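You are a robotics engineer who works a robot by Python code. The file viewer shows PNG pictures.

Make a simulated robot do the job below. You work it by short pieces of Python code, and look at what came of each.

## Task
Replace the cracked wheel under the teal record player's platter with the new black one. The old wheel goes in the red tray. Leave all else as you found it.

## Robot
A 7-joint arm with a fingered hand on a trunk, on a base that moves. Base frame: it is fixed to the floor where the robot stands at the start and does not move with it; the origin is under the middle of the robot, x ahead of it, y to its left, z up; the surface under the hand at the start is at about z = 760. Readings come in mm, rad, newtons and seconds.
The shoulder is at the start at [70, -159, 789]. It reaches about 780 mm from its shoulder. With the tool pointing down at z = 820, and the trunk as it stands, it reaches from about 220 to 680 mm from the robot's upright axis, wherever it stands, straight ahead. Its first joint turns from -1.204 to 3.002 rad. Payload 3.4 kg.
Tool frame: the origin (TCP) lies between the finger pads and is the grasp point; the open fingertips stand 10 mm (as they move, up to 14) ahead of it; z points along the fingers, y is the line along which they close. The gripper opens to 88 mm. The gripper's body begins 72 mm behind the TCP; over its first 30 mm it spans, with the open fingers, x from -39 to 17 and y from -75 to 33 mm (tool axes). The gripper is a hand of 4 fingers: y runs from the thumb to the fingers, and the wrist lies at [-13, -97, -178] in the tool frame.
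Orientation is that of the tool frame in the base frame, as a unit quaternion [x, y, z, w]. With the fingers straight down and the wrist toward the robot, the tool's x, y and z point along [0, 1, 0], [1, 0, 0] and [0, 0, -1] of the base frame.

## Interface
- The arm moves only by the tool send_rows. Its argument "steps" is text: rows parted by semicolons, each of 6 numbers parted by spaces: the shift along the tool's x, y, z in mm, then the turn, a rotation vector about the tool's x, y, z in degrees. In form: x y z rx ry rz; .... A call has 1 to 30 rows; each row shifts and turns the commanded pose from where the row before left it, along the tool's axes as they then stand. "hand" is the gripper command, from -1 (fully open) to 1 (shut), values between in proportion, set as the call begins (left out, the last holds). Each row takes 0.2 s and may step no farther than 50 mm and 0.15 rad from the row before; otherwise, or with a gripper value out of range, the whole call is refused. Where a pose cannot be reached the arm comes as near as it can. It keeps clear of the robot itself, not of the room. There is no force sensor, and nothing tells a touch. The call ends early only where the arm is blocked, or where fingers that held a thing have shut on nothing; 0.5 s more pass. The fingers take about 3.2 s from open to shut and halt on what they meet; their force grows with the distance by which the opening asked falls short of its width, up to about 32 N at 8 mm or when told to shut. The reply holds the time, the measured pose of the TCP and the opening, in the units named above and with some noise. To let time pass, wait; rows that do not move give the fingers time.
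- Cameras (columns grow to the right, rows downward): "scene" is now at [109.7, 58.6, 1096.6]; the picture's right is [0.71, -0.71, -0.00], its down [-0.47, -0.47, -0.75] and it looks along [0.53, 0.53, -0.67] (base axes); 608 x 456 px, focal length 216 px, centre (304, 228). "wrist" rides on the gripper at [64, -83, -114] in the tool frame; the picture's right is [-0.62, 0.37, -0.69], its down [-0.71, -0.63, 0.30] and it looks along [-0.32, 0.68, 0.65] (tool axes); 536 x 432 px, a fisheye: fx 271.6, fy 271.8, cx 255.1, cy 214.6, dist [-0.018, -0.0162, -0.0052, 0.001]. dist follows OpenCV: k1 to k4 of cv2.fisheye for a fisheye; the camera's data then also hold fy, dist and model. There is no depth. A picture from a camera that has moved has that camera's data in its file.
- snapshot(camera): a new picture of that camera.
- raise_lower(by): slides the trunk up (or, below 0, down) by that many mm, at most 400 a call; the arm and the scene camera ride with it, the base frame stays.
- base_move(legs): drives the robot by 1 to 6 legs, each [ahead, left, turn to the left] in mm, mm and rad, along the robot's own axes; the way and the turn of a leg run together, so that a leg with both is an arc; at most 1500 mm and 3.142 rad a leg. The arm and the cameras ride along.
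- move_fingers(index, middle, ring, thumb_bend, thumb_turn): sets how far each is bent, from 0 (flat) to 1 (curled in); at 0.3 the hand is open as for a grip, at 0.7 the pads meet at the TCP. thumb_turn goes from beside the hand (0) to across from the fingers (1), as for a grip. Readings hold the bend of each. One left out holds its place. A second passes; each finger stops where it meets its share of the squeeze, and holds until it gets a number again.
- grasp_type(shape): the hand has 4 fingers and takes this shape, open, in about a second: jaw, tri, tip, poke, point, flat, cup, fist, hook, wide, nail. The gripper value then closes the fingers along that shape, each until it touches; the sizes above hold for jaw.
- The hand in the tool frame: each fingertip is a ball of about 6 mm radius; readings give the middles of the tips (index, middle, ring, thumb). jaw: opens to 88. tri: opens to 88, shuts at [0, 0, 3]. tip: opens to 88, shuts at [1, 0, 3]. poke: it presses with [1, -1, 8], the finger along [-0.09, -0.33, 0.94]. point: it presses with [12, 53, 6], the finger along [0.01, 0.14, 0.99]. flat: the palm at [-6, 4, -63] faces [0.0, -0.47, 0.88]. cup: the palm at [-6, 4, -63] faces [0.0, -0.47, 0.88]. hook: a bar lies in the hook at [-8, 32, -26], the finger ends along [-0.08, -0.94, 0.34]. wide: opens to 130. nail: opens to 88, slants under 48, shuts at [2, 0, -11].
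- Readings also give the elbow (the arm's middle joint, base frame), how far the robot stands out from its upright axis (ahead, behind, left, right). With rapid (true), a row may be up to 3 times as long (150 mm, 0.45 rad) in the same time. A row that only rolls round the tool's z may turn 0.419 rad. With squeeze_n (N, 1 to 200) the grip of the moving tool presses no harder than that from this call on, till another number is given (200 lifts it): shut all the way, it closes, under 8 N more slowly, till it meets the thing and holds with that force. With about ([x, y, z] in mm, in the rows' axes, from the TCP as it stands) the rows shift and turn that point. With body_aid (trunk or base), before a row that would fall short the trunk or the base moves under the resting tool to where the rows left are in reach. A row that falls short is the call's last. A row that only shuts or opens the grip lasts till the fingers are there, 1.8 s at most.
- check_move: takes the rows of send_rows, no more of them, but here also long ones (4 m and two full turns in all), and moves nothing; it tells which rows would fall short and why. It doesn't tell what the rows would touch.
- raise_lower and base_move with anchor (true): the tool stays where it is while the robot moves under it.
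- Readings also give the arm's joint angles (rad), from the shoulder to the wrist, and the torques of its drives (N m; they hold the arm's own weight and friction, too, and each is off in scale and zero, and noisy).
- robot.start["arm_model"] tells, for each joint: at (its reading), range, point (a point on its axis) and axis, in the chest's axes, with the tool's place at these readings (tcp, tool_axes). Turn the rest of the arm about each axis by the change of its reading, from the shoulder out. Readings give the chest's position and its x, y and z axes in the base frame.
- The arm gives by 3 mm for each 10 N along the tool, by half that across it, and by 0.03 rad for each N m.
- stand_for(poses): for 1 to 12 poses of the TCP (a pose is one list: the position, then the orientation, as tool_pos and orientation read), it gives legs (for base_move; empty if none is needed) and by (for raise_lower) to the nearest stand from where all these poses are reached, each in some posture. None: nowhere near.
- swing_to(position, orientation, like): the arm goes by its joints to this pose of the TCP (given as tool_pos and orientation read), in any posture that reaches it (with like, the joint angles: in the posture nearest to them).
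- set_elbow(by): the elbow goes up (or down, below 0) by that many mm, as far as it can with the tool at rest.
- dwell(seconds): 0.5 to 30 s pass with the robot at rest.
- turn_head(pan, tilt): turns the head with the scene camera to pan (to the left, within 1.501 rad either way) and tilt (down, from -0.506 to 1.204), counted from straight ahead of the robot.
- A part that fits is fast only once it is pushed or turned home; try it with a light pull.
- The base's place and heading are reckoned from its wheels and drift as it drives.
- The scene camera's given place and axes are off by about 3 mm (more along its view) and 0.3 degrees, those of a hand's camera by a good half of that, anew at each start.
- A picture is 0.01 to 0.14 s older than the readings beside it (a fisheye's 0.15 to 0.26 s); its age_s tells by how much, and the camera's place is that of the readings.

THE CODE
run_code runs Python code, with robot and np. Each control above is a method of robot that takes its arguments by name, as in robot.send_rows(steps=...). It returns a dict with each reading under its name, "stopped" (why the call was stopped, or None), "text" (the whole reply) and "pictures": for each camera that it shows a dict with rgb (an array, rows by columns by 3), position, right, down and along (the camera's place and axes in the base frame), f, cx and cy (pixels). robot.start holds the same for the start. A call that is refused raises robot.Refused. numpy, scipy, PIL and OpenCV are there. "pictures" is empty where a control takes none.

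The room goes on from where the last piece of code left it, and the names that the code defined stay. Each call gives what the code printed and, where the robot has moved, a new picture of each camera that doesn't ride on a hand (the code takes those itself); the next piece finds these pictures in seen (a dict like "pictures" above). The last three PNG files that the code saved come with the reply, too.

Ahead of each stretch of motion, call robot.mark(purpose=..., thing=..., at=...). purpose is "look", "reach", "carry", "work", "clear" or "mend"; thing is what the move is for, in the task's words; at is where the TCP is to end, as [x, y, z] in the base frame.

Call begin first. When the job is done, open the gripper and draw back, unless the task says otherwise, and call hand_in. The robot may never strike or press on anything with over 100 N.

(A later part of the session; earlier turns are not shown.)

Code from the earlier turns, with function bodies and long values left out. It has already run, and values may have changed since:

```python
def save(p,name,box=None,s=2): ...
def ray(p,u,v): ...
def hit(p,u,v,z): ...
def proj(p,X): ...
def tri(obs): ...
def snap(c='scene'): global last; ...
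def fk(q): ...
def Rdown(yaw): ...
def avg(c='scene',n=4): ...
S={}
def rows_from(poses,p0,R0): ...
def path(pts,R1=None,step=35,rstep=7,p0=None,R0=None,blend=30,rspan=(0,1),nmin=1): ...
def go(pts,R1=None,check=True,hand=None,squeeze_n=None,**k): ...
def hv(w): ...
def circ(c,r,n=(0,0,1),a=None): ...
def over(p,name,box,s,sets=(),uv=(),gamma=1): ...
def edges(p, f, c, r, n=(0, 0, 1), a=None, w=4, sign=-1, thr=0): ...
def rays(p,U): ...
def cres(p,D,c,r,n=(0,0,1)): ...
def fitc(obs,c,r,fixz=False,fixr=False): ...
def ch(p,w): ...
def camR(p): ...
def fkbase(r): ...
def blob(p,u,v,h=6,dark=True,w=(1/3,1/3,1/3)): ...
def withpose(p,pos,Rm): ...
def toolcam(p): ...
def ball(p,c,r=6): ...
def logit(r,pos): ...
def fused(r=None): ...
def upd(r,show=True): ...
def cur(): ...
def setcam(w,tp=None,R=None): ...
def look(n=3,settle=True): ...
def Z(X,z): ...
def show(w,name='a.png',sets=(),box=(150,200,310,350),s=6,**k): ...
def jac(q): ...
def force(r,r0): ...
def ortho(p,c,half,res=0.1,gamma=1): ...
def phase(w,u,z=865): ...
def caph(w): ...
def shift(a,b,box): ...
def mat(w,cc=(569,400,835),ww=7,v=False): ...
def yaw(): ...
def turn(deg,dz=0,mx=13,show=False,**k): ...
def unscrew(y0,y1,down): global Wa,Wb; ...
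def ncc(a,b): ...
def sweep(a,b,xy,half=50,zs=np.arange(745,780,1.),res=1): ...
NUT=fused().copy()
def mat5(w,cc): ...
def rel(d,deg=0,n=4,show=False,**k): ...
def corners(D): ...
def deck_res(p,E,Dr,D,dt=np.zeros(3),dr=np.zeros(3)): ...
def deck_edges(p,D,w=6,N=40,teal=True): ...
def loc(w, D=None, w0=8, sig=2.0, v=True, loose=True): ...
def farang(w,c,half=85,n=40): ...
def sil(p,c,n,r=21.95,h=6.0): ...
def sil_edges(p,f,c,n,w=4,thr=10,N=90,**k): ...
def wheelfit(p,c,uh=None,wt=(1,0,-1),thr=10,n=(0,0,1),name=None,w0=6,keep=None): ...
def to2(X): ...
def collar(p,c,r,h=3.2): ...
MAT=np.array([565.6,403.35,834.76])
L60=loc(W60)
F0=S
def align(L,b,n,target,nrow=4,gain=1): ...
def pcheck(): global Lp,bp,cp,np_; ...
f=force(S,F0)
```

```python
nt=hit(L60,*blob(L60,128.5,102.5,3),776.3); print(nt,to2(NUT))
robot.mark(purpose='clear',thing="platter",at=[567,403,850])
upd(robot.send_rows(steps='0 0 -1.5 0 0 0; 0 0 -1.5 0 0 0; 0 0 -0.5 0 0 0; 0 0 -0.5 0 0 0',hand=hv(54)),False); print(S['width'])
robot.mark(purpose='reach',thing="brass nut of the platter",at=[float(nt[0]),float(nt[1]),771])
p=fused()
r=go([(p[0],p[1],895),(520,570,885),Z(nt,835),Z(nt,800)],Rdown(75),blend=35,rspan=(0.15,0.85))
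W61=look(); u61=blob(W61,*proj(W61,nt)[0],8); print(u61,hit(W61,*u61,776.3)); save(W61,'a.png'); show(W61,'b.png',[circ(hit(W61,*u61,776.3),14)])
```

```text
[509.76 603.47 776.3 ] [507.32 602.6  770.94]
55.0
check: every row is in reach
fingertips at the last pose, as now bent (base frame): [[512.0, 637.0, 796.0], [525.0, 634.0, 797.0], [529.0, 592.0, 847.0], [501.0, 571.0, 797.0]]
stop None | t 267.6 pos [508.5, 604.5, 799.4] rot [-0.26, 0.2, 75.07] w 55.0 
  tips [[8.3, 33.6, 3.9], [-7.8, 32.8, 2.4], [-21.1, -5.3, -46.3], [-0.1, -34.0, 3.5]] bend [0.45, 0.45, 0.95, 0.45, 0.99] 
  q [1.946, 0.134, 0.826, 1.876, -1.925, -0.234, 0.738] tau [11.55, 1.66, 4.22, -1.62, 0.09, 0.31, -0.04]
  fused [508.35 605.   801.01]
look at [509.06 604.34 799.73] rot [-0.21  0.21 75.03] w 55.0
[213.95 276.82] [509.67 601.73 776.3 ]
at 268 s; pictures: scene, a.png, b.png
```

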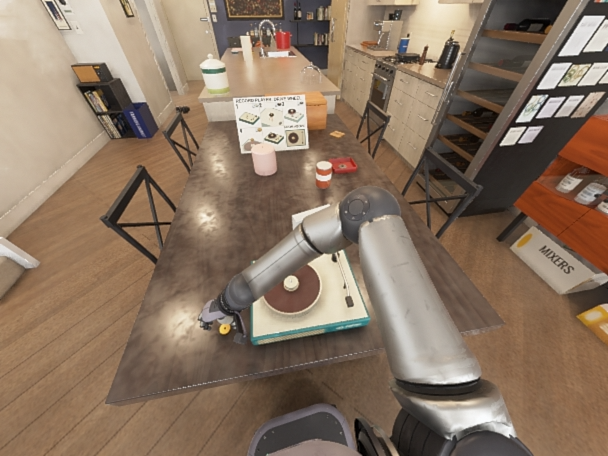

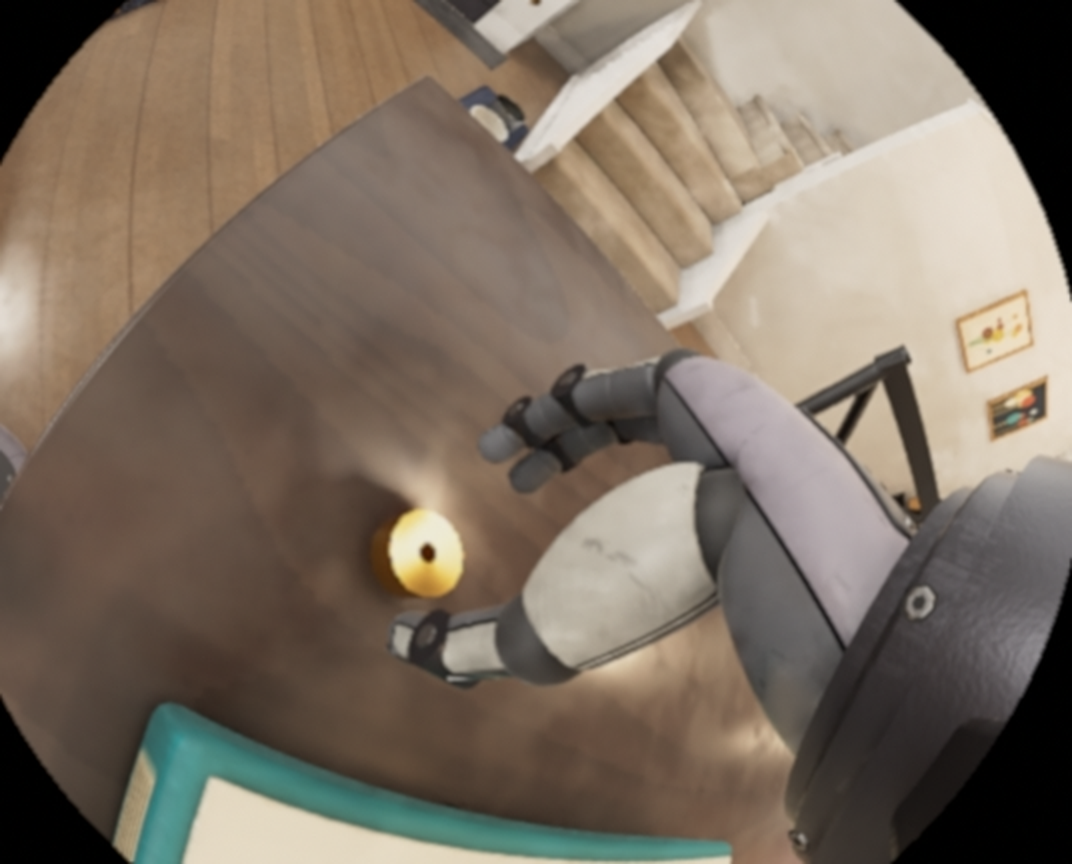

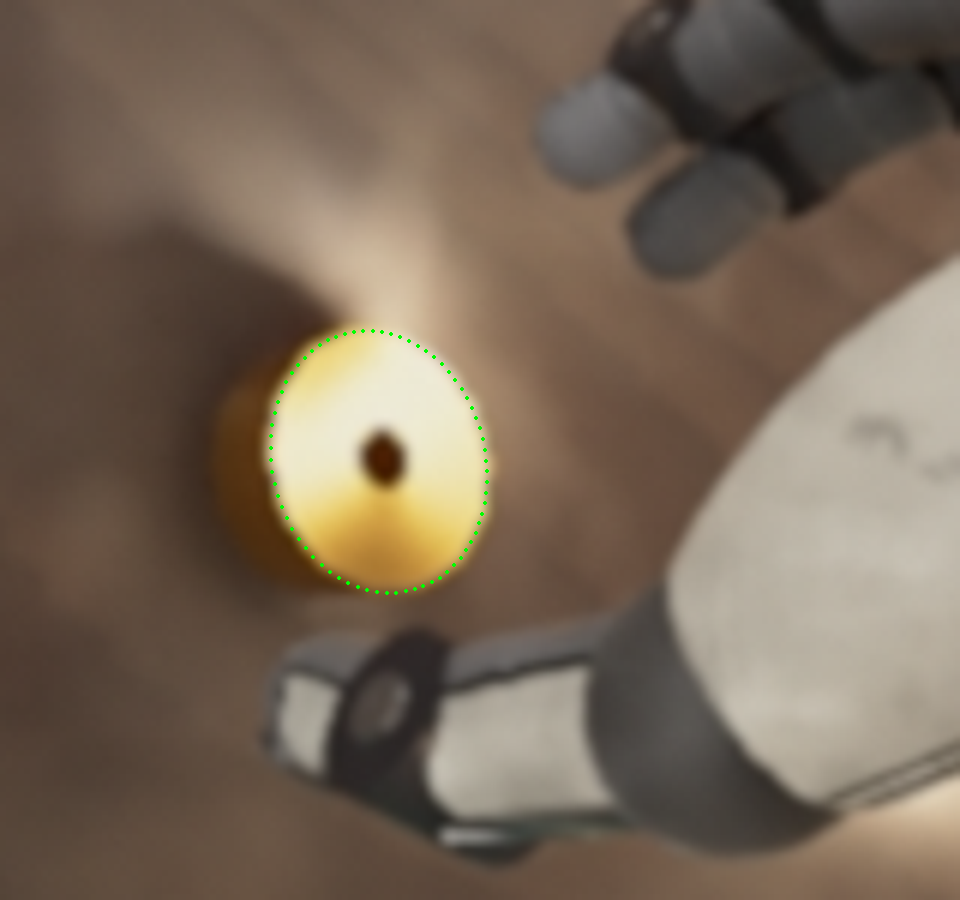

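```python
nt=hit(W61,*u61,776.3)
r=go([Z(nt,772)],Rdown(75),check=False,step=10,hand=hv(40))
W62=look(); F0=S; u62=blob(W62,244,266,8); X,e=tri([(W61,*u61),(W62,*u62)]); print(u62,X,e,X-W62['tp'],hit(W62,*u62,776.3)-W62['tp']); show(W62,'b.png',[circ(hit(W62,*u62,776.3),14)])
print(sweep(W61,W62,(480,700),40))
```

```text
stop None | t 269.5 pos [510.5, 602.2, 771.5] rot [0.06, -0.45, 75.07] w 39.2 
  tips [[8.6, 25.8, 3.9], [-7.0, 26.6, 3.8], [-21.1, -5.3, -46.3], [-0.4, -26.2, 1.7]] bend [0.51, 0.51, 0.95, 0.52, 1.0] 
  q [1.822, 0.173, 0.846, 1.841, -2.065, -0.265, 0.768] tau [11.79, 1.26, 4.86, -0.92, -0.09, 0.12, 0.03]
  fused [510.35 600.92 771.92]
look at [510.2  600.69 772.11] rot [-0.01 -0.4  75.04] w 40.2
[242.84 263.18] [509.31 601.58 776.77] [array([-0.1, -0.1]), array([0.1, 0.1])] [-0.89  0.89  4.66] [-0.61  1.22  4.19]
(761.0, 0.71)
at 270 s; pictures: scene, b.png
```

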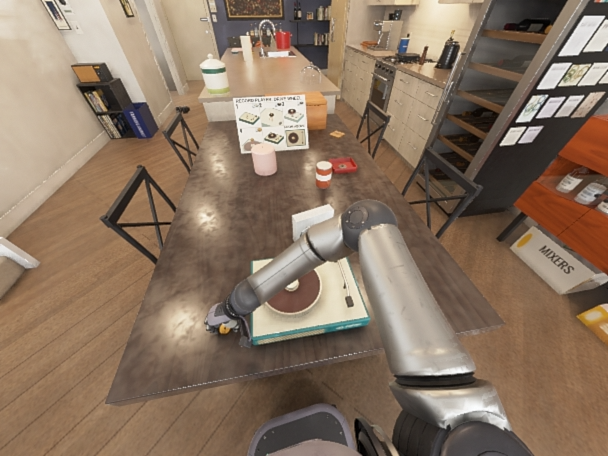

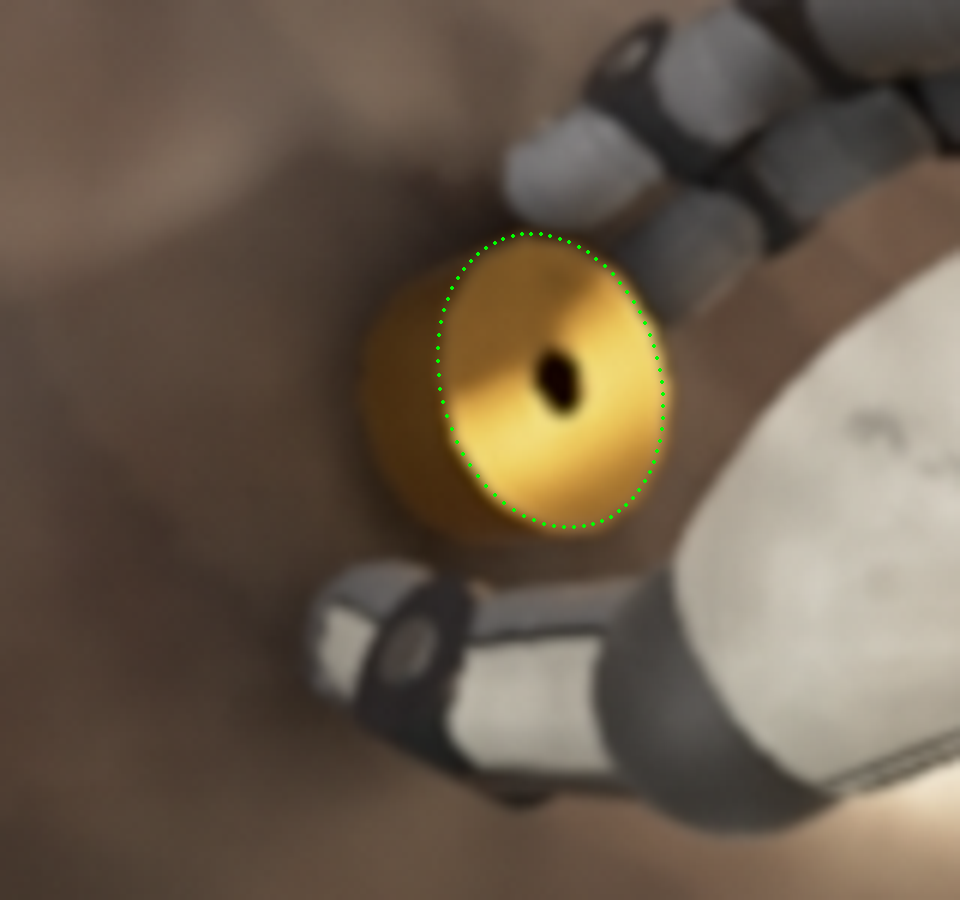

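```python
st=path([fused()+[-0.7,0.7,-0.7]],Rdown(75),nmin=2)
upd(robot.send_rows(steps=st+'; 0 0 0 0 0 0'*3,hand=1,squeeze_n=10))
W63=look(); print(blob(W63,245,266,8),S['fingertips'],force(S,F0)); show(W63)
p=fused()
for y in (160,175):
    c=go([(p[0],p[1],860),(530,540,905),Z(MAT,905),Z(MAT,880)],Rdown(y),blend=35,rspan=(0.15,0.95),rstep=8,check='only')
```

```text
stop None | t 271.6 pos [510.4, 602.1, 771.9] rot [0.21, 0.14, 74.94] w 21.9 
  tips [[7.1, 15.1, 2.8], [-6.7, 17.8, 3.0], [-21.3, -5.1, -48.3], [-0.2, -16.9, 2.2]] bend [0.61, 0.6, 0.97, 0.6, 1.0] 
  q [1.831, 0.157, 0.84, 1.836, -2.044, -0.262, 0.763] tau [12.94, 0.29, 5.01, -0.92, 0.04, 0.16, 0.0]
  fused [509.44 602.26 772.1 ]
look at [510.33 602.7  772.66] rot [ 0.04  0.1  75.02] w 21.9
[243.41 264.93] [[7.1, 15.1, 2.8], [-6.7, 17.8, 3.0], [-21.3, -4.6, -51.8], [-0.2, -16.9, 2.2]] [ 0.11  0.31  0.3  -0.01 -0.   -0.03]
check: every row is in reach
fingertips at the last pose, as now bent (base frame): [[548.0, 401.0, 876.0], [552.0, 415.0, 876.0], [577.0, 421.0, 931.0], [581.0, 397.0, 877.0]]
check: every row is in reach
fingertips at the last pose, as now bent (base frame): [[549.0, 397.0, 876.0], [549.0, 411.0, 876.0], [572.0, 423.0, 931.0], [582.0, 401.0, 877.0]]
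at 272 s; pictures: scene, a.png
```

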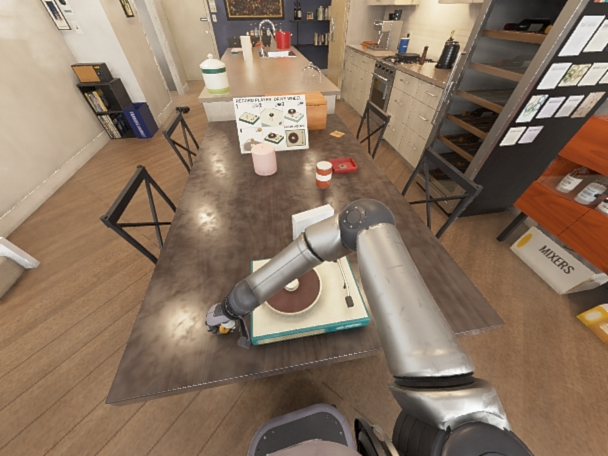

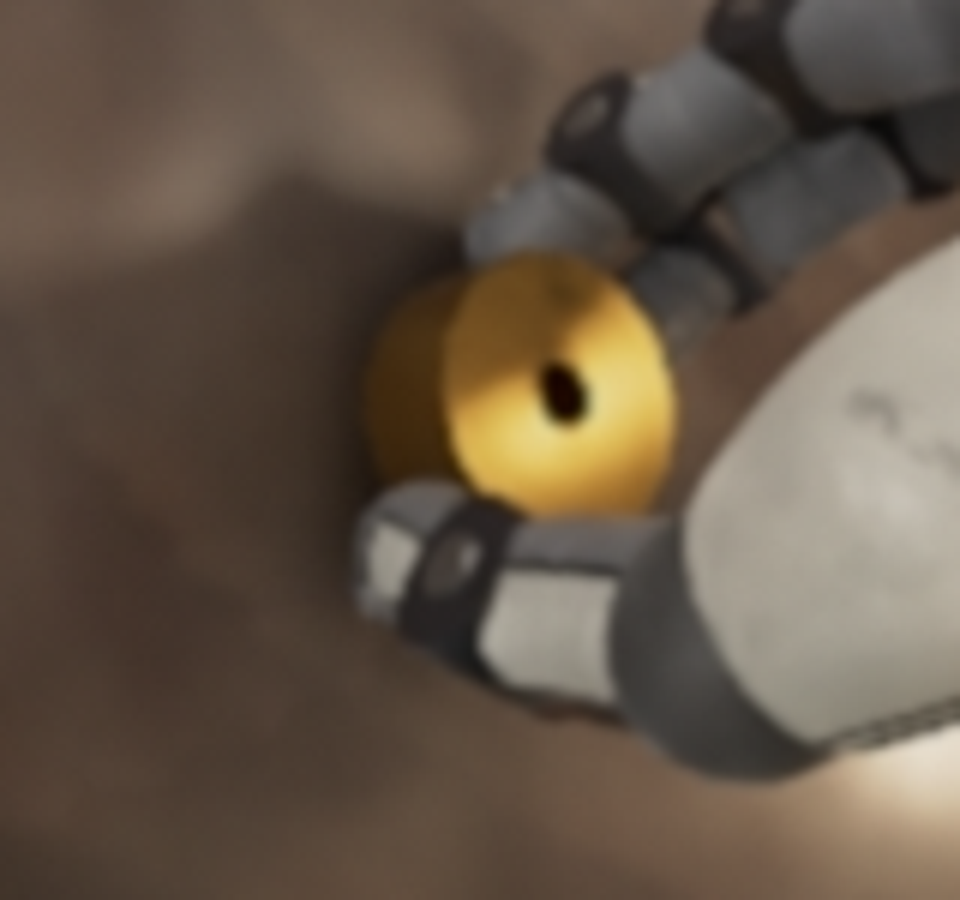

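```python
robot.mark(purpose='carry',thing="brass nut onto the spindle",at=[565.6,403.3,866])
r=go([(p[0],p[1],860),(530,540,905),Z(MAT,905),Z(MAT,877)],Rdown(165),blend=35,rspan=(0.15,0.95),rstep=8,check=False); print(S['elbow'])
W64=look(); F0=S; m=mat(W64,MAT); L64=loc(W64); u=blob(W64,243,265,8); top=hit(W64,*u,W64['tp'][2]+4.8); print(u,m,top-m,mat(L64,MAT)-MAT)
over(W64,'a.png',(165,225,275,315),10,[circ(m+[0,0,14.3],19),circ(top,14),circ(top-[0,0,15.5],11.5),circ(m+[0,0,22.3],3)])
print(robot.check_move(steps='; '.join(['0 0 0.5 0 0 10']*27))['text'])
```

```text
stop None | t 276.5 pos [565.9, 401.6, 877.1] rot [0.04, -0.32, 165.05] w 21.3 
  tips [[7.1, 15.1, 2.8], [-6.8, 16.4, 3.1], [-21.2, -3.9, -54.4], [-0.2, -16.9, 2.2]] bend [0.61, 0.61, 1.0, 0.61, 1.0] 
  q [1.646, 0.511, 1.344, 1.349, -0.888, -1.709, -2.053] tau [13.73, -0.35, 4.92, -0.39, 0.35, -0.29, 0.03]
  fused [565.34 402.39 877.04]
[447.2, 194.2, 1102.0]
look at [565.52 402.16 877.07] rot [  0.03  -0.3  164.99] w 21.3
loc tp [563.03 402.24 876.15] dt [-2.49  0.08 -0.93] dr [ 0.03 -0.    0.03] res 0.09 [19 26 45 30]
[244.12 265.7 ] [567.81 403.   835.65] [-2.19 -0.62 46.22] [-0.27 -0.26 -0.02]
every row is in reach
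fingertips at the last pose, as now bent (base frame): [[568.0, 385.0, 860.0], [554.0, 389.0, 860.0], [545.0, 412.0, 918.0], [571.0, 418.0, 861.0]]
at 277 s; pictures: scene, a.png
```

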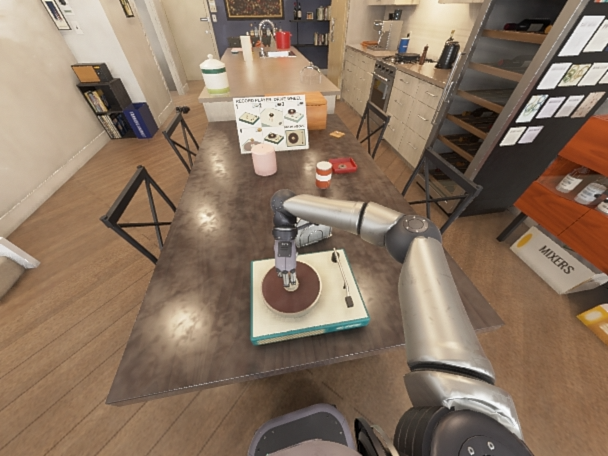

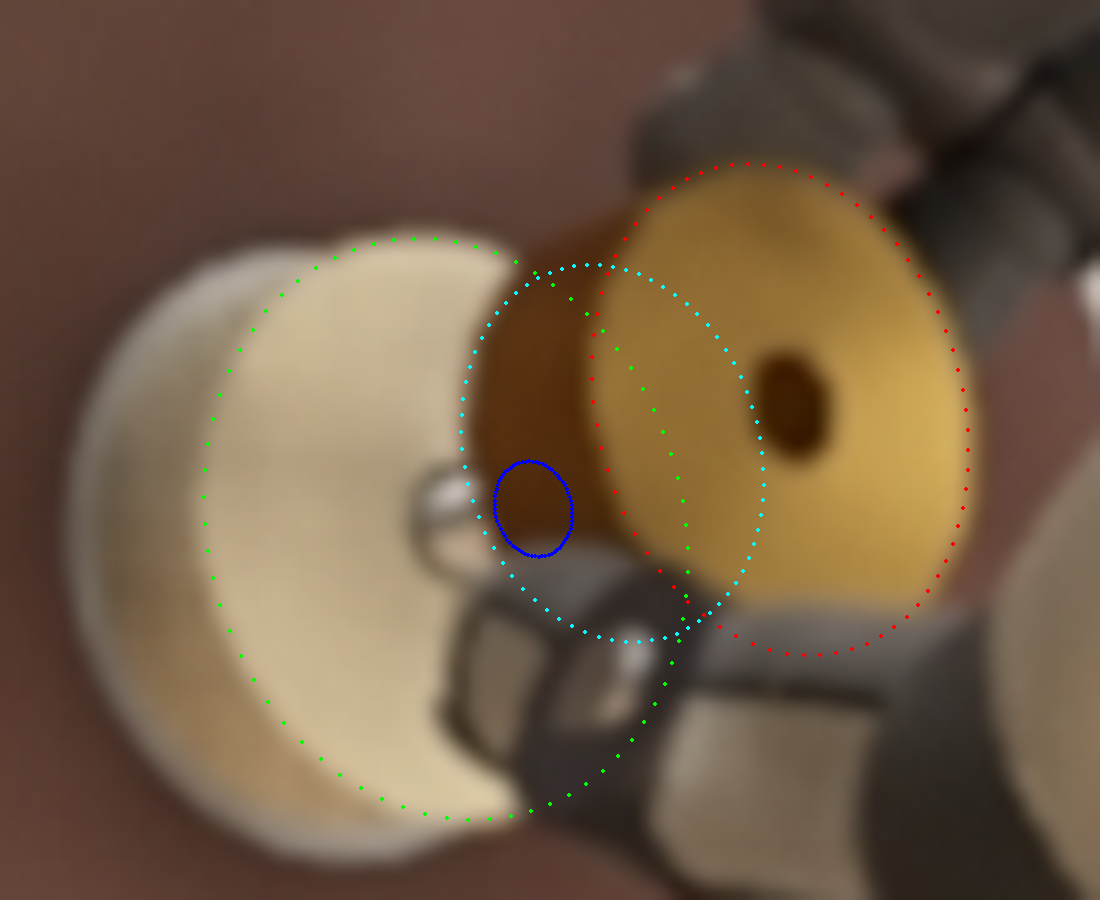

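```python
def ncheck():
    global Wn,Ln,top
    Wn=look(); Ln=loc(Wn); u=blob(Wn,244,265,8); top=hit(Ln,*u,Ln['tp'][2]+4.8); print(u,'top-MAT',top-MAT,'h on axis',nuth(Ln),'F',force(S,F0)[:3])
def nuth(L):
    u=blob(L,243,266,9); d=ray(L,*u); o=L['position']; t=((MAT-o)[:2]@d[:2])/(d[:2]@d[:2]); return o+t*d-MAT
rel((2.3,0.75,-7),n=5); ncheck()
```

```text
look at [567.76 401.28 870.16] rot [  0.01  -0.21 165.02] w 21.3
loc tp [564.78 401.96 869.44] dt [-2.98  0.67 -0.72] dr [-0.02  0.05 -0.04] res 0.11 [19 27 45 29]
[244.33 265.11] top-MAT [-1.12 -1.12 39.48] h on axis [-1.25 -0.94 39.25] F [ 0.    0.73 -2.76]
at 279 s; pictures: scene
```

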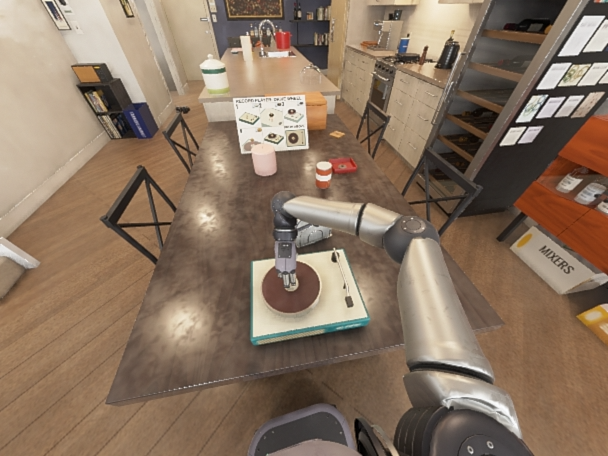

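```python
rel((1.0,1.0,-1),n=2); ncheck()
```

```text
look at [568.93 401.28 870.09] rot [  0.01  -0.25 165.  ] w 21.4
loc tp [565.36 402.44 869.29] dt [-3.57  1.16 -0.8 ] dr [ 0.01  0.01 -0.06] res 0.1 [19 27 44 29]
[244.44 265.02] top-MAT [-0.63 -0.58 39.33] h on axis [-0.68 -0.51 39.24] F [ 1.11  1.61 -4.4 ]
at 280 s; pictures: scene
```

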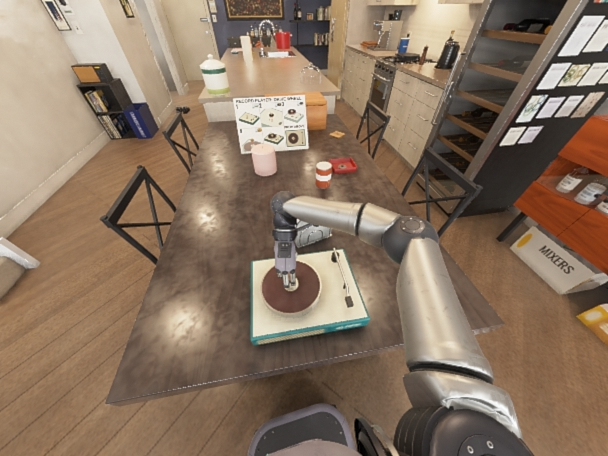

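```python
rel((0.7,0.6,0),n=2); ncheck(); over(Ln,'a.png',(165,225,275,315),10,[circ(MAT+[0,0,14.3],19),circ(top,14),circ(top-[0,0,15.5],11.5),circ(MAT+[0,0,23.8],3)])
```

```text
look at [569.42 402.08 868.31] rot [  0.05  -0.35 164.98] w 21.3
loc tp [566.04 403.56 867.95] dt [-3.38  1.48 -0.35] dr [ 0.04 -0.06  0.02] res 0.11 [19 27 44 30]
[244.36 265.47] top-MAT [ 0.34  0.56 37.99] h on axis [ 0.48  0.36 38.25] F [ 2.08 -0.52 -0.24]
at 281 s; pictures: scene, a.png
```

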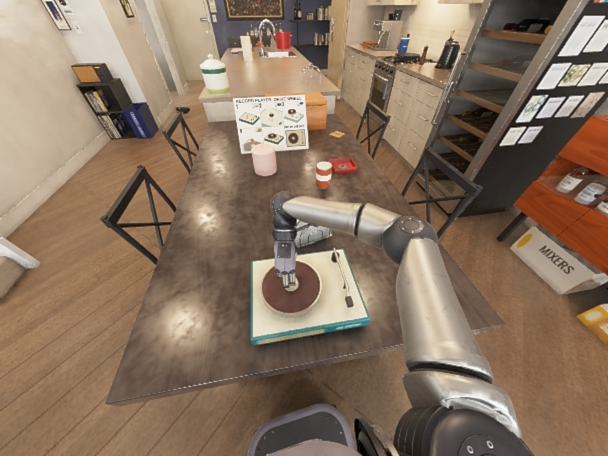

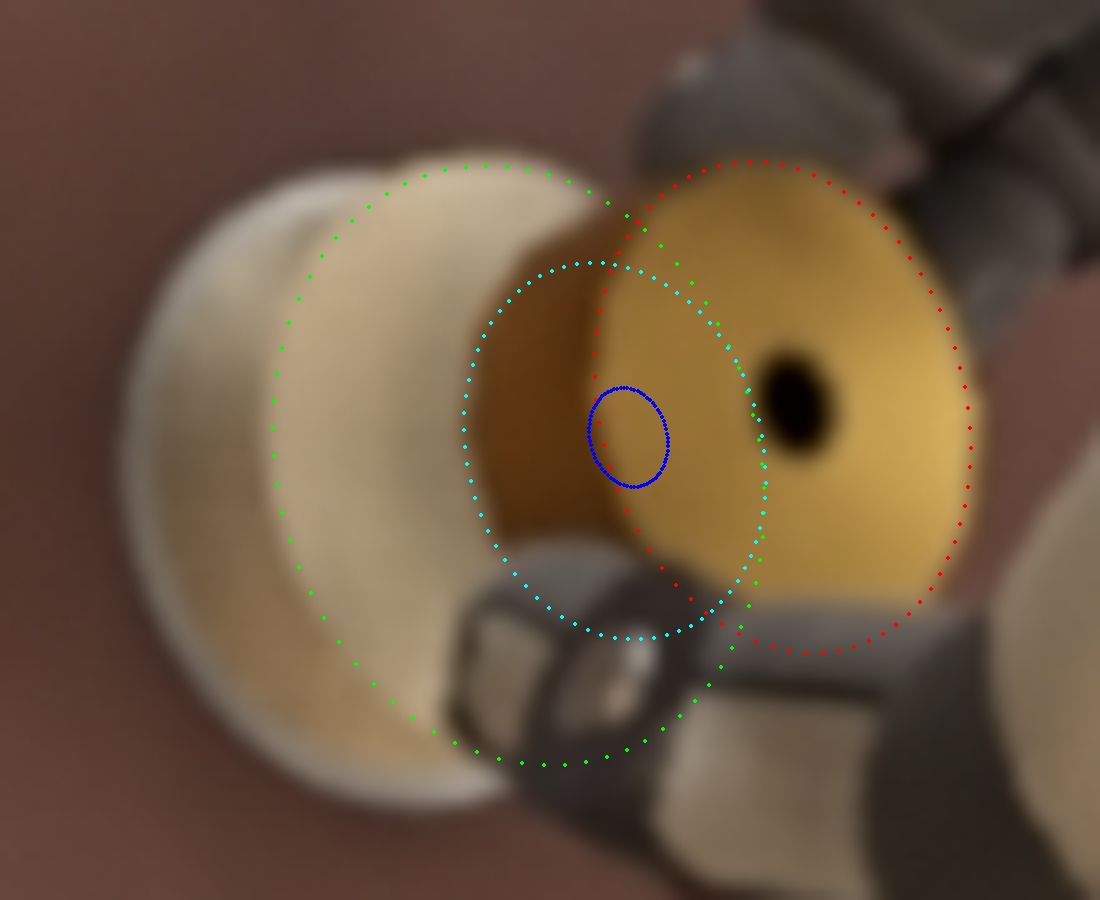

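```python
robot.mark(purpose='work',thing="brass nut onto the spindle",at=[566,403,863])
rel((-0.4,-0.35,-4.5),-25,n=7); ncheck(); show(Ln)
```

```text
look at [567.99 401.08 863.58] rot [ -0.09   0.01 140.19] w 21.5
loc tp [565.66 403.76 863.45] dt [-2.33  2.68 -0.13] dr [0.   0.02 0.05] res 0.09 [19  0 55 23]
[244.95 264.43] top-MAT [-0.52  1.31 33.49] h on axis [-0.23 -0.05 34.95] F [ 3.74  1.5  -1.94]
at 283 s; pictures: scene, a.png
```

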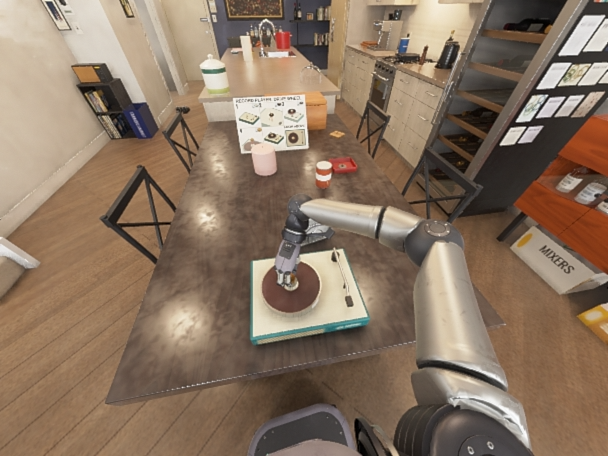

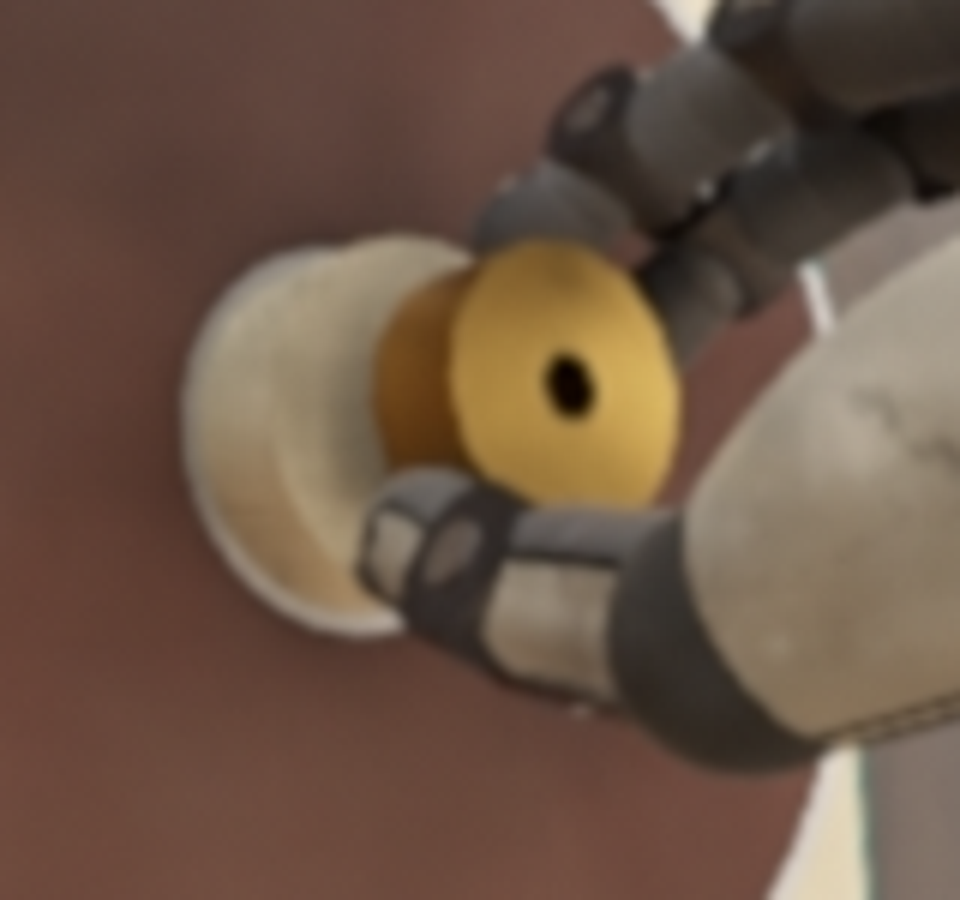

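```python
print(robot.check_move(steps='; '.join(['0 0 0.1 0 0 10']*24))['text'])
turn(-100-yaw(),-2.0,mx=18); print(S['joint angles'],S['elbow'],S['fingertips'])
Wn=look(); Ln=loc(Wn); print(nuth(Ln),caph(Ln),blob(Wn,244,265,8),Ln['tp']-MAT); show(Ln)
```

```text
every row is in reach
fingertips at the last pose, as now bent (base frame): [[574.0, 386.0, 858.0], [558.0, 389.0, 858.0], [548.0, 412.0, 916.0], [573.0, 420.0, 859.0]]
[1.99, 0.19, 0.904, 1.627, -1.253, -1.649, 2.96] [449.8, 277.2, 1184.6] [[7.1, 15.1, 3.5], [-7.3, 17.5, 3.4], [-21.2, -3.9, -54.4], [-0.2, -16.1, 2.9]]
look at [568.4  404.27 863.49] rot [   0.16   -0.03 -100.2 ] w 19.9
loc tp [567.08 402.27 862.41] dt [-1.32 -2.   -1.08] dr [0.14 0.08 0.05] res 0.1 [51 43 24 26]
[ 0.17 -0.2  33.79] [-0.02  0.03 33.21] [246.66 267.52] [ 1.48 -1.08 27.65]
at 288 s; pictures: scene, a.png
```

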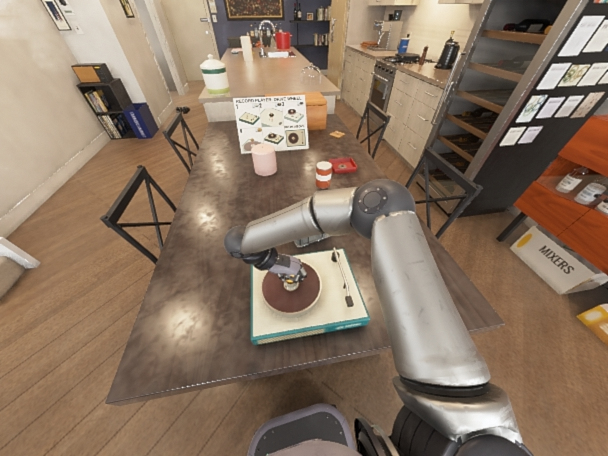

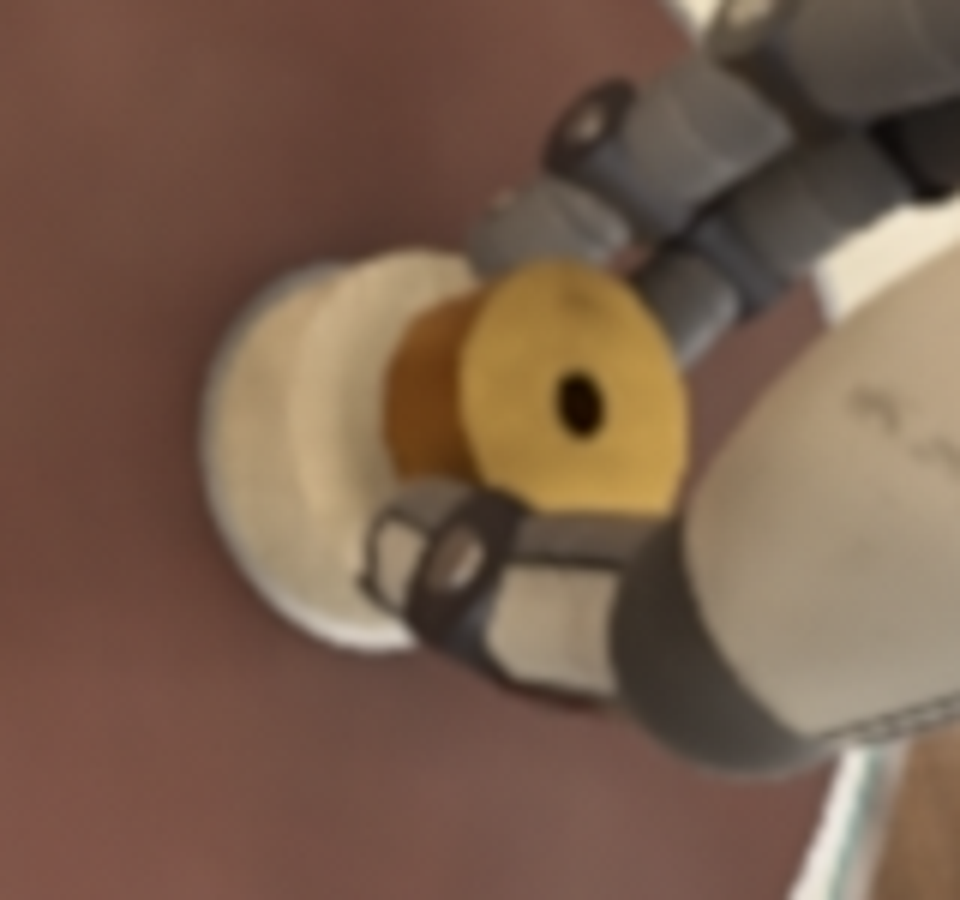

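```python
def screw(y0=168,y1=-97,sq=10,dn=1.2):
    global La,Lb
    upd(robot.send_rows(steps='0 0 -0.5 0 0 0; 0 0 0 0 0 0',hand=hv(38)),False)
    turn(y0-yaw(),0,mx=22)
    La=loc(look(),v=False); h0=nuth(La); d=MAT+[0,0,h0[2]-4.6]-La['tp']; print('free: h',h0,caph(La),'corr',d)
    assert np.abs(d).max()<4
    p0,R0=cur(); st=path([p0+d],Rdown(y0),nmin=2)
    upd(robot.send_rows(steps=st+'; 0 0 0 0 0 0'*4,hand=1,squeeze_n=sq),False)
    turn(y1-yaw(),-dn,mx=19)
    Lb=loc(look(),v=False); h=nuth(Lb); print('end: h',h,caph(Lb),S['fingertips'],S['joint angles']); return h0[2],h[2]
hp=33.79
for i in range(2):
    h0,h1=screw()
    if not 0.45<hp-h1<1.1: break
    hp=h1
show(La,'a.png'); show(Lb,'b.png')
```

```text
look at [569.   403.77 862.67] rot [  0.15  -0.29 167.98] w 38.1
free: h [-0.38 -0.33 33.9 ] [-0.   -0.   34.03] corr [-0.59 -0.27  1.86]
look at [565.97 403.91 864.17] rot [ 0.32 -0.25 13.97] w 19.9
end: h [ 0.01  0.03 33.06] [ 0.17  0.39 33.14] [[7.7, 14.8, 2.8], [-7.5, 16.0, 3.8], [-20.6, -4.3, -55.3], [0.0, -17.2, 2.0]] [2.611, -0.293, 0.094, 2.255, -0.457, 0.375, 0.559]
look at [569.84 401.76 865.08] rot [ -0.26  -0.07 167.51] w 37.7
free: h [-0.22 -0.18 33.62] [ 0.08  0.07 33.64] corr [-0.9  -0.02  0.17]
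look at [566.26 404.17 862.88] rot [  0.13  -0.4  -97.  ] w 20.5
end: h [ 0.29 -0.3  33.44] [ 0.05 -0.05 32.12] [[7.2, 15.6, 3.2], [-6.5, 14.6, 3.0], [-20.6, -2.9, -54.6], [-0.3, -17.3, 3.3]] [2.227, -0.056, 0.583, 1.665, 2.187, 1.344, -0.342]
at 311 s; pictures: scene, a.png, b.png
```

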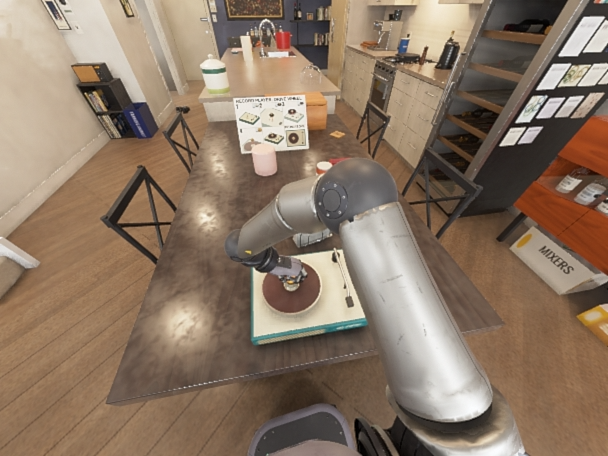

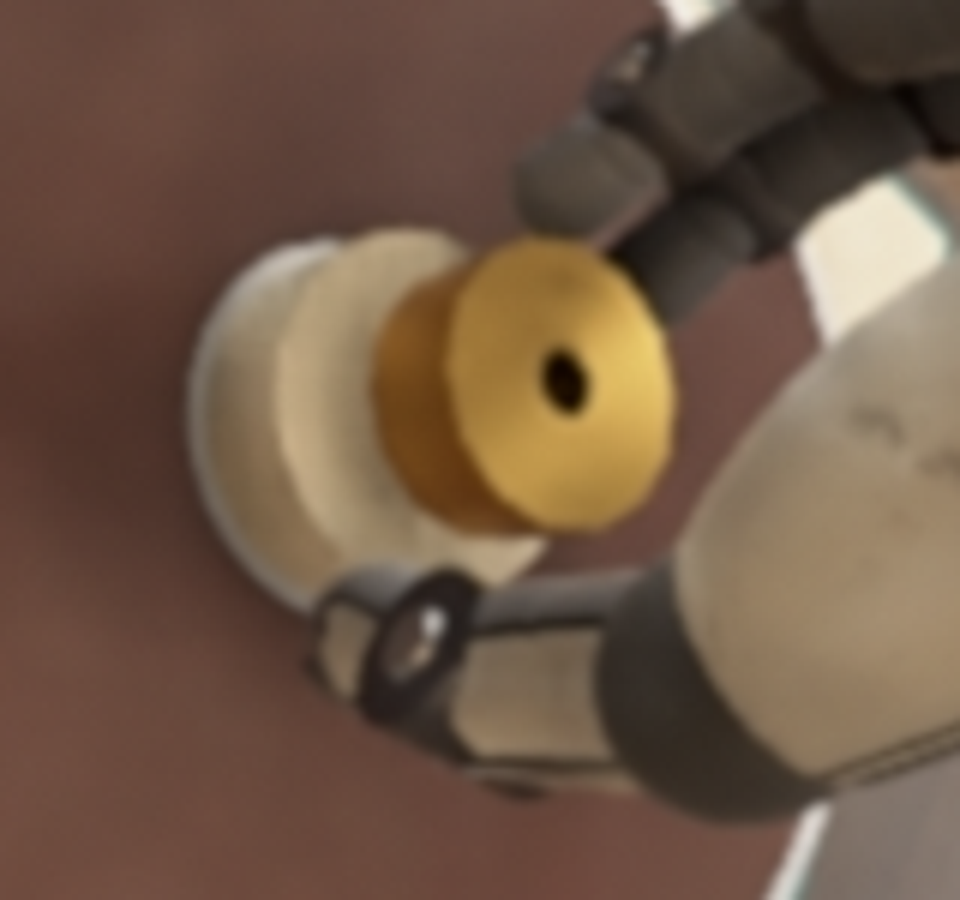

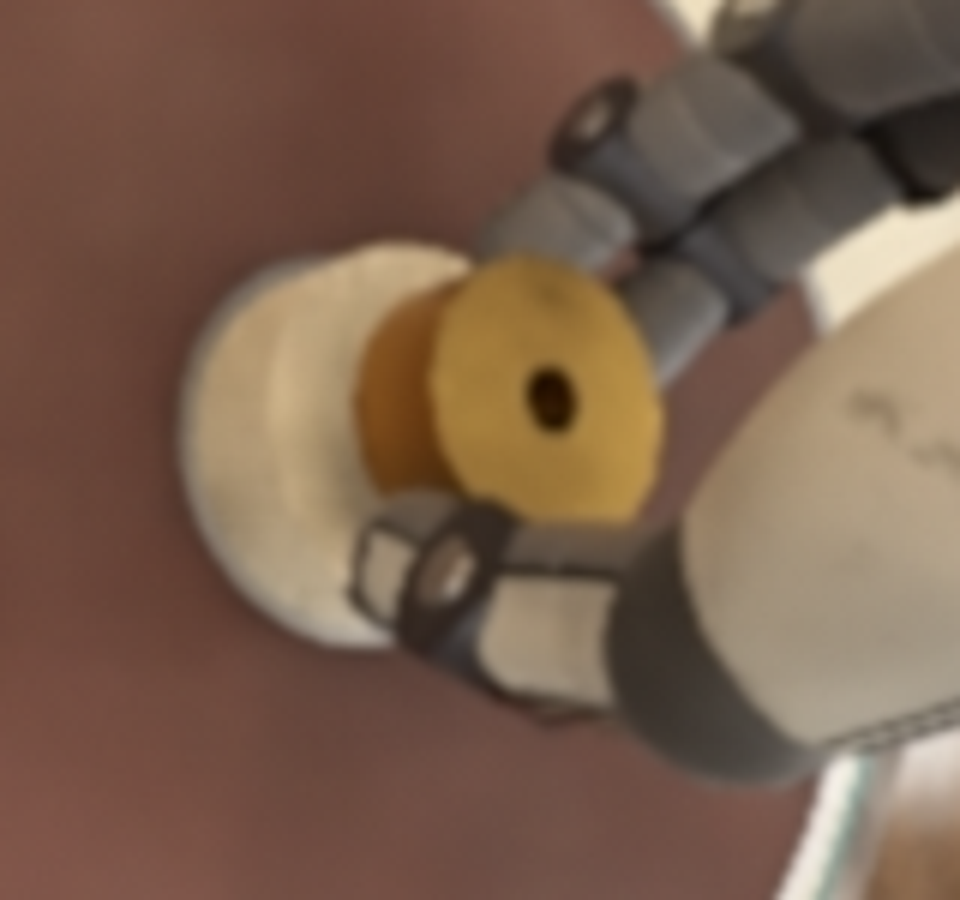

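```python
def turnrows(deg,dz=0,mx=13):
    n=max(2,int(np.ceil(abs(deg)*1.3/mx))); t=np.linspace(0,1,n+1); s=np.diff(0.4*t+0.6*(3*t*t-2*t**3))
    return '; '.join('0 0 %.3f 0 0 %.3f'%(-dz*x,-deg*x) for x in s)
def safeturn(deg,dz,mx):
    d=deg
    while abs(d)>60:
        st=turnrows(d,dz*d/deg,mx); t=robot.check_move(steps=st)['text']
        if 'every row is in reach' in t:
            r=upd(robot.send_rows(steps=st),False)
            if d!=deg or r['stopped']: print('turned',d,'of',deg,r['stopped'])
            return d
        if d==deg: print(t)
        d-=np.sign(d)*15
    raise RuntimeError('no room')
def wind(y0=168):
    global La
    upd(robot.send_rows(steps='0 0 -0.5 0 0 0; 0 0 0 0 0 0',hand=hv(38)),False)
    safeturn(y0-yaw(),0,22)
    La=loc(look(),v=False); h0=nuth(La); print('free: h',h0,caph(La),S['joint angles']); return h0[2]
def grip(h,sq=10,below=4.6):
    d=MAT+[0,0,h-below]-La['tp']; print('corr',d); assert np.abs(d).max()<4
    p0,R0=cur(); st=path([p0+d],Rdown(yaw()),nmin=2)
    upd(robot.send_rows(steps=st+'; 0 0 0 0 0 0'*4,hand=1,squeeze_n=sq),False)
h=wind(); grip(h); safeturn(-97-yaw(),-1.2,19); print(yaw(),S['fingertips'])
h=wind(); show(La)
```

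```text
look at [567.75 403.28 862.59] rot [ -0.08   0.16 168.09] w 38.2
free: h [-0.35 -0.29 32.84] [ 0.03  0.02 32.94] [2.014, 0.236, 0.63, 1.323, -0.349, -1.459, -2.449]
corr [ 0.13 -0.07  0.6 ]
-97.45297066118513 [[6.6, 15.9, 3.1], [-7.2, 15.6, 3.1], [-20.8, -2.9, -55.1], [-1.7, -17.7, 1.8]]
look at [568.5  403.52 863.42] rot [ -0.05   0.07 167.99] w 38.0
free: h [-0.37 -0.31 32.13] [-0.04 -0.03 32.14] [1.991, 0.264, 0.677, 1.319, -0.394, -1.473, -2.419]
at 329 s; pictures: scene, a.png
```

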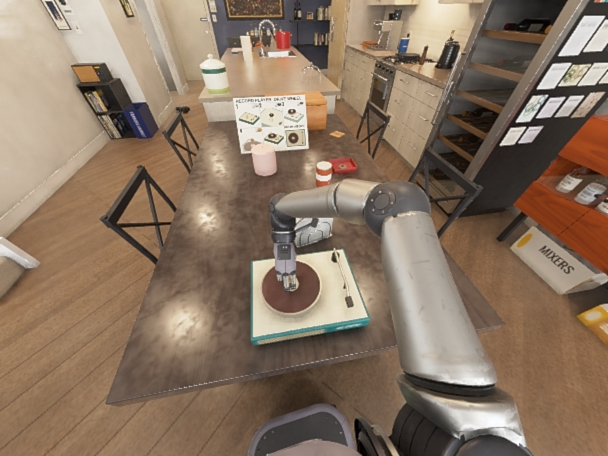

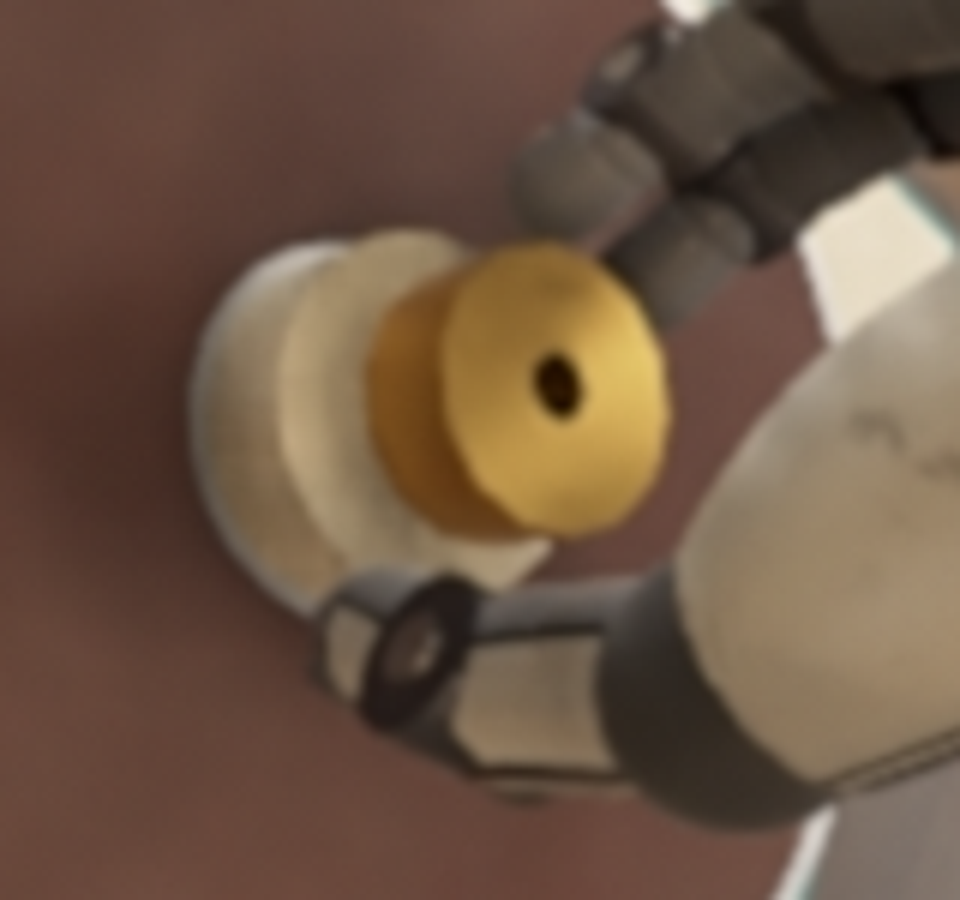

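```python
grip(h); safeturn(-97-yaw(),-1.0,19); print(yaw(),S['fingertips'])
h=wind()
if h>31.2:
    grip(h); safeturn(-97-yaw(),-0.8,19); print(yaw(),S['fingertips'])
    h=wind()
show(La)
```

```text
corr [-0.3  -0.18 -0.34]
-96.99612690645462 [[8.2, 15.1, 2.5], [-6.9, 16.0, 3.5], [-21.1, -3.3, -54.8], [-0.7, -18.5, 1.3]]
look at [568.36 401.94 861.18] rot [ -0.04  -0.16 167.89] w 38.1
free: h [-0.22 -0.19 31.8 ] [ 0.06  0.05 31.7 ] [1.974, 0.278, 0.703, 1.319, -0.419, -1.478, -2.403]
corr [ 0.57 -0.21  1.04]
-96.88058549148074 [[7.6, 16.0, 3.3], [-7.7, 15.3, 3.4], [-21.7, -4.0, -55.2], [-3.1, -17.3, 2.0]]
look at [568.78 403.28 863.93] rot [ -0.02   0.03 167.83] w 38.2
free: h [-0.45 -0.37 30.63] [-0.03 -0.02 30.75] [1.96, 0.298, 0.742, 1.321, -0.456, -1.489, -2.379]
at 352 s; pictures: scene, a.png
```

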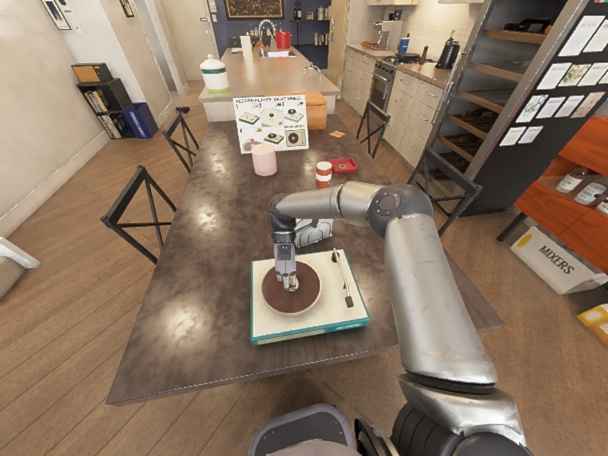

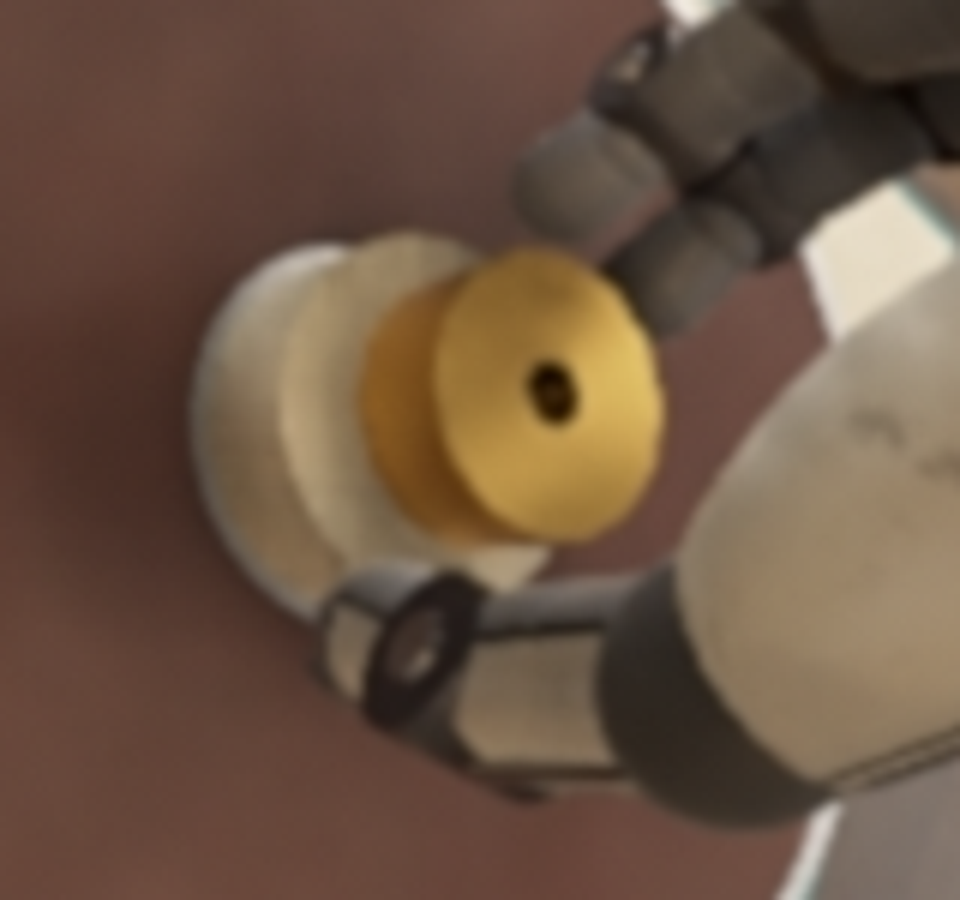

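```python
grip(h,sq=14,below=4.8); print(S['fingertips'])
def stat():
    w=look(); t=np.array(S['fingertips']); print('yaw %.1f'%yaw(),'tips',t[[0,1,3],:2].tolist(),'phase',phase(w,(244,266),w['tp'][2]+4.8),'h',caph(w)[2].round(2),'tau',S['joint torques'][4:]); return w,t
w,t=stat()
turn(-60,0,mx=15); w,t=stat()
for i in range(4):
    if t[3,0]<-5: break
    turn(-35,0,mx=12); w,t=stat()
show(w)
```

```text
corr [ 0.11  0.22 -1.53]
[[7.6, 16.5, 2.8], [-7.0, 17.0, 3.2], [-21.3, -5.7, -51.4], [0.2, -16.4, 1.8]]
look at [568.56 402.85 861.9 ] rot [ -0.01  -0.02 167.84] w 22.0
yaw 167.8 tips [[7.6, 16.5], [-7.0, 17.0], [0.2, -16.4]] phase (0.087, 11.1) h 30.87 tau [0.45, -0.4, -0.02]
look at [569.13 403.28 859.95] rot [ -0.31  -0.22 108.16] w 19.8
yaw 108.2 tips [[7.6, 16.8], [-8.1, 14.8], [-3.3, -14.8]] phase (0.117, -7.1) h 30.86 tau [0.51, -0.75, 0.3]
look at [572.98 401.41 860.64] rot [-0.18 -0.19 73.07] w 17.6
yaw 73.1 tips [[5.7, 16.2], [-7.8, 10.4], [-5.2, -10.8]] phase (0.067, -3.0) h 31.1 tau [0.74, -2.1, 0.47]
at 359 s; pictures: scene, a.png
```

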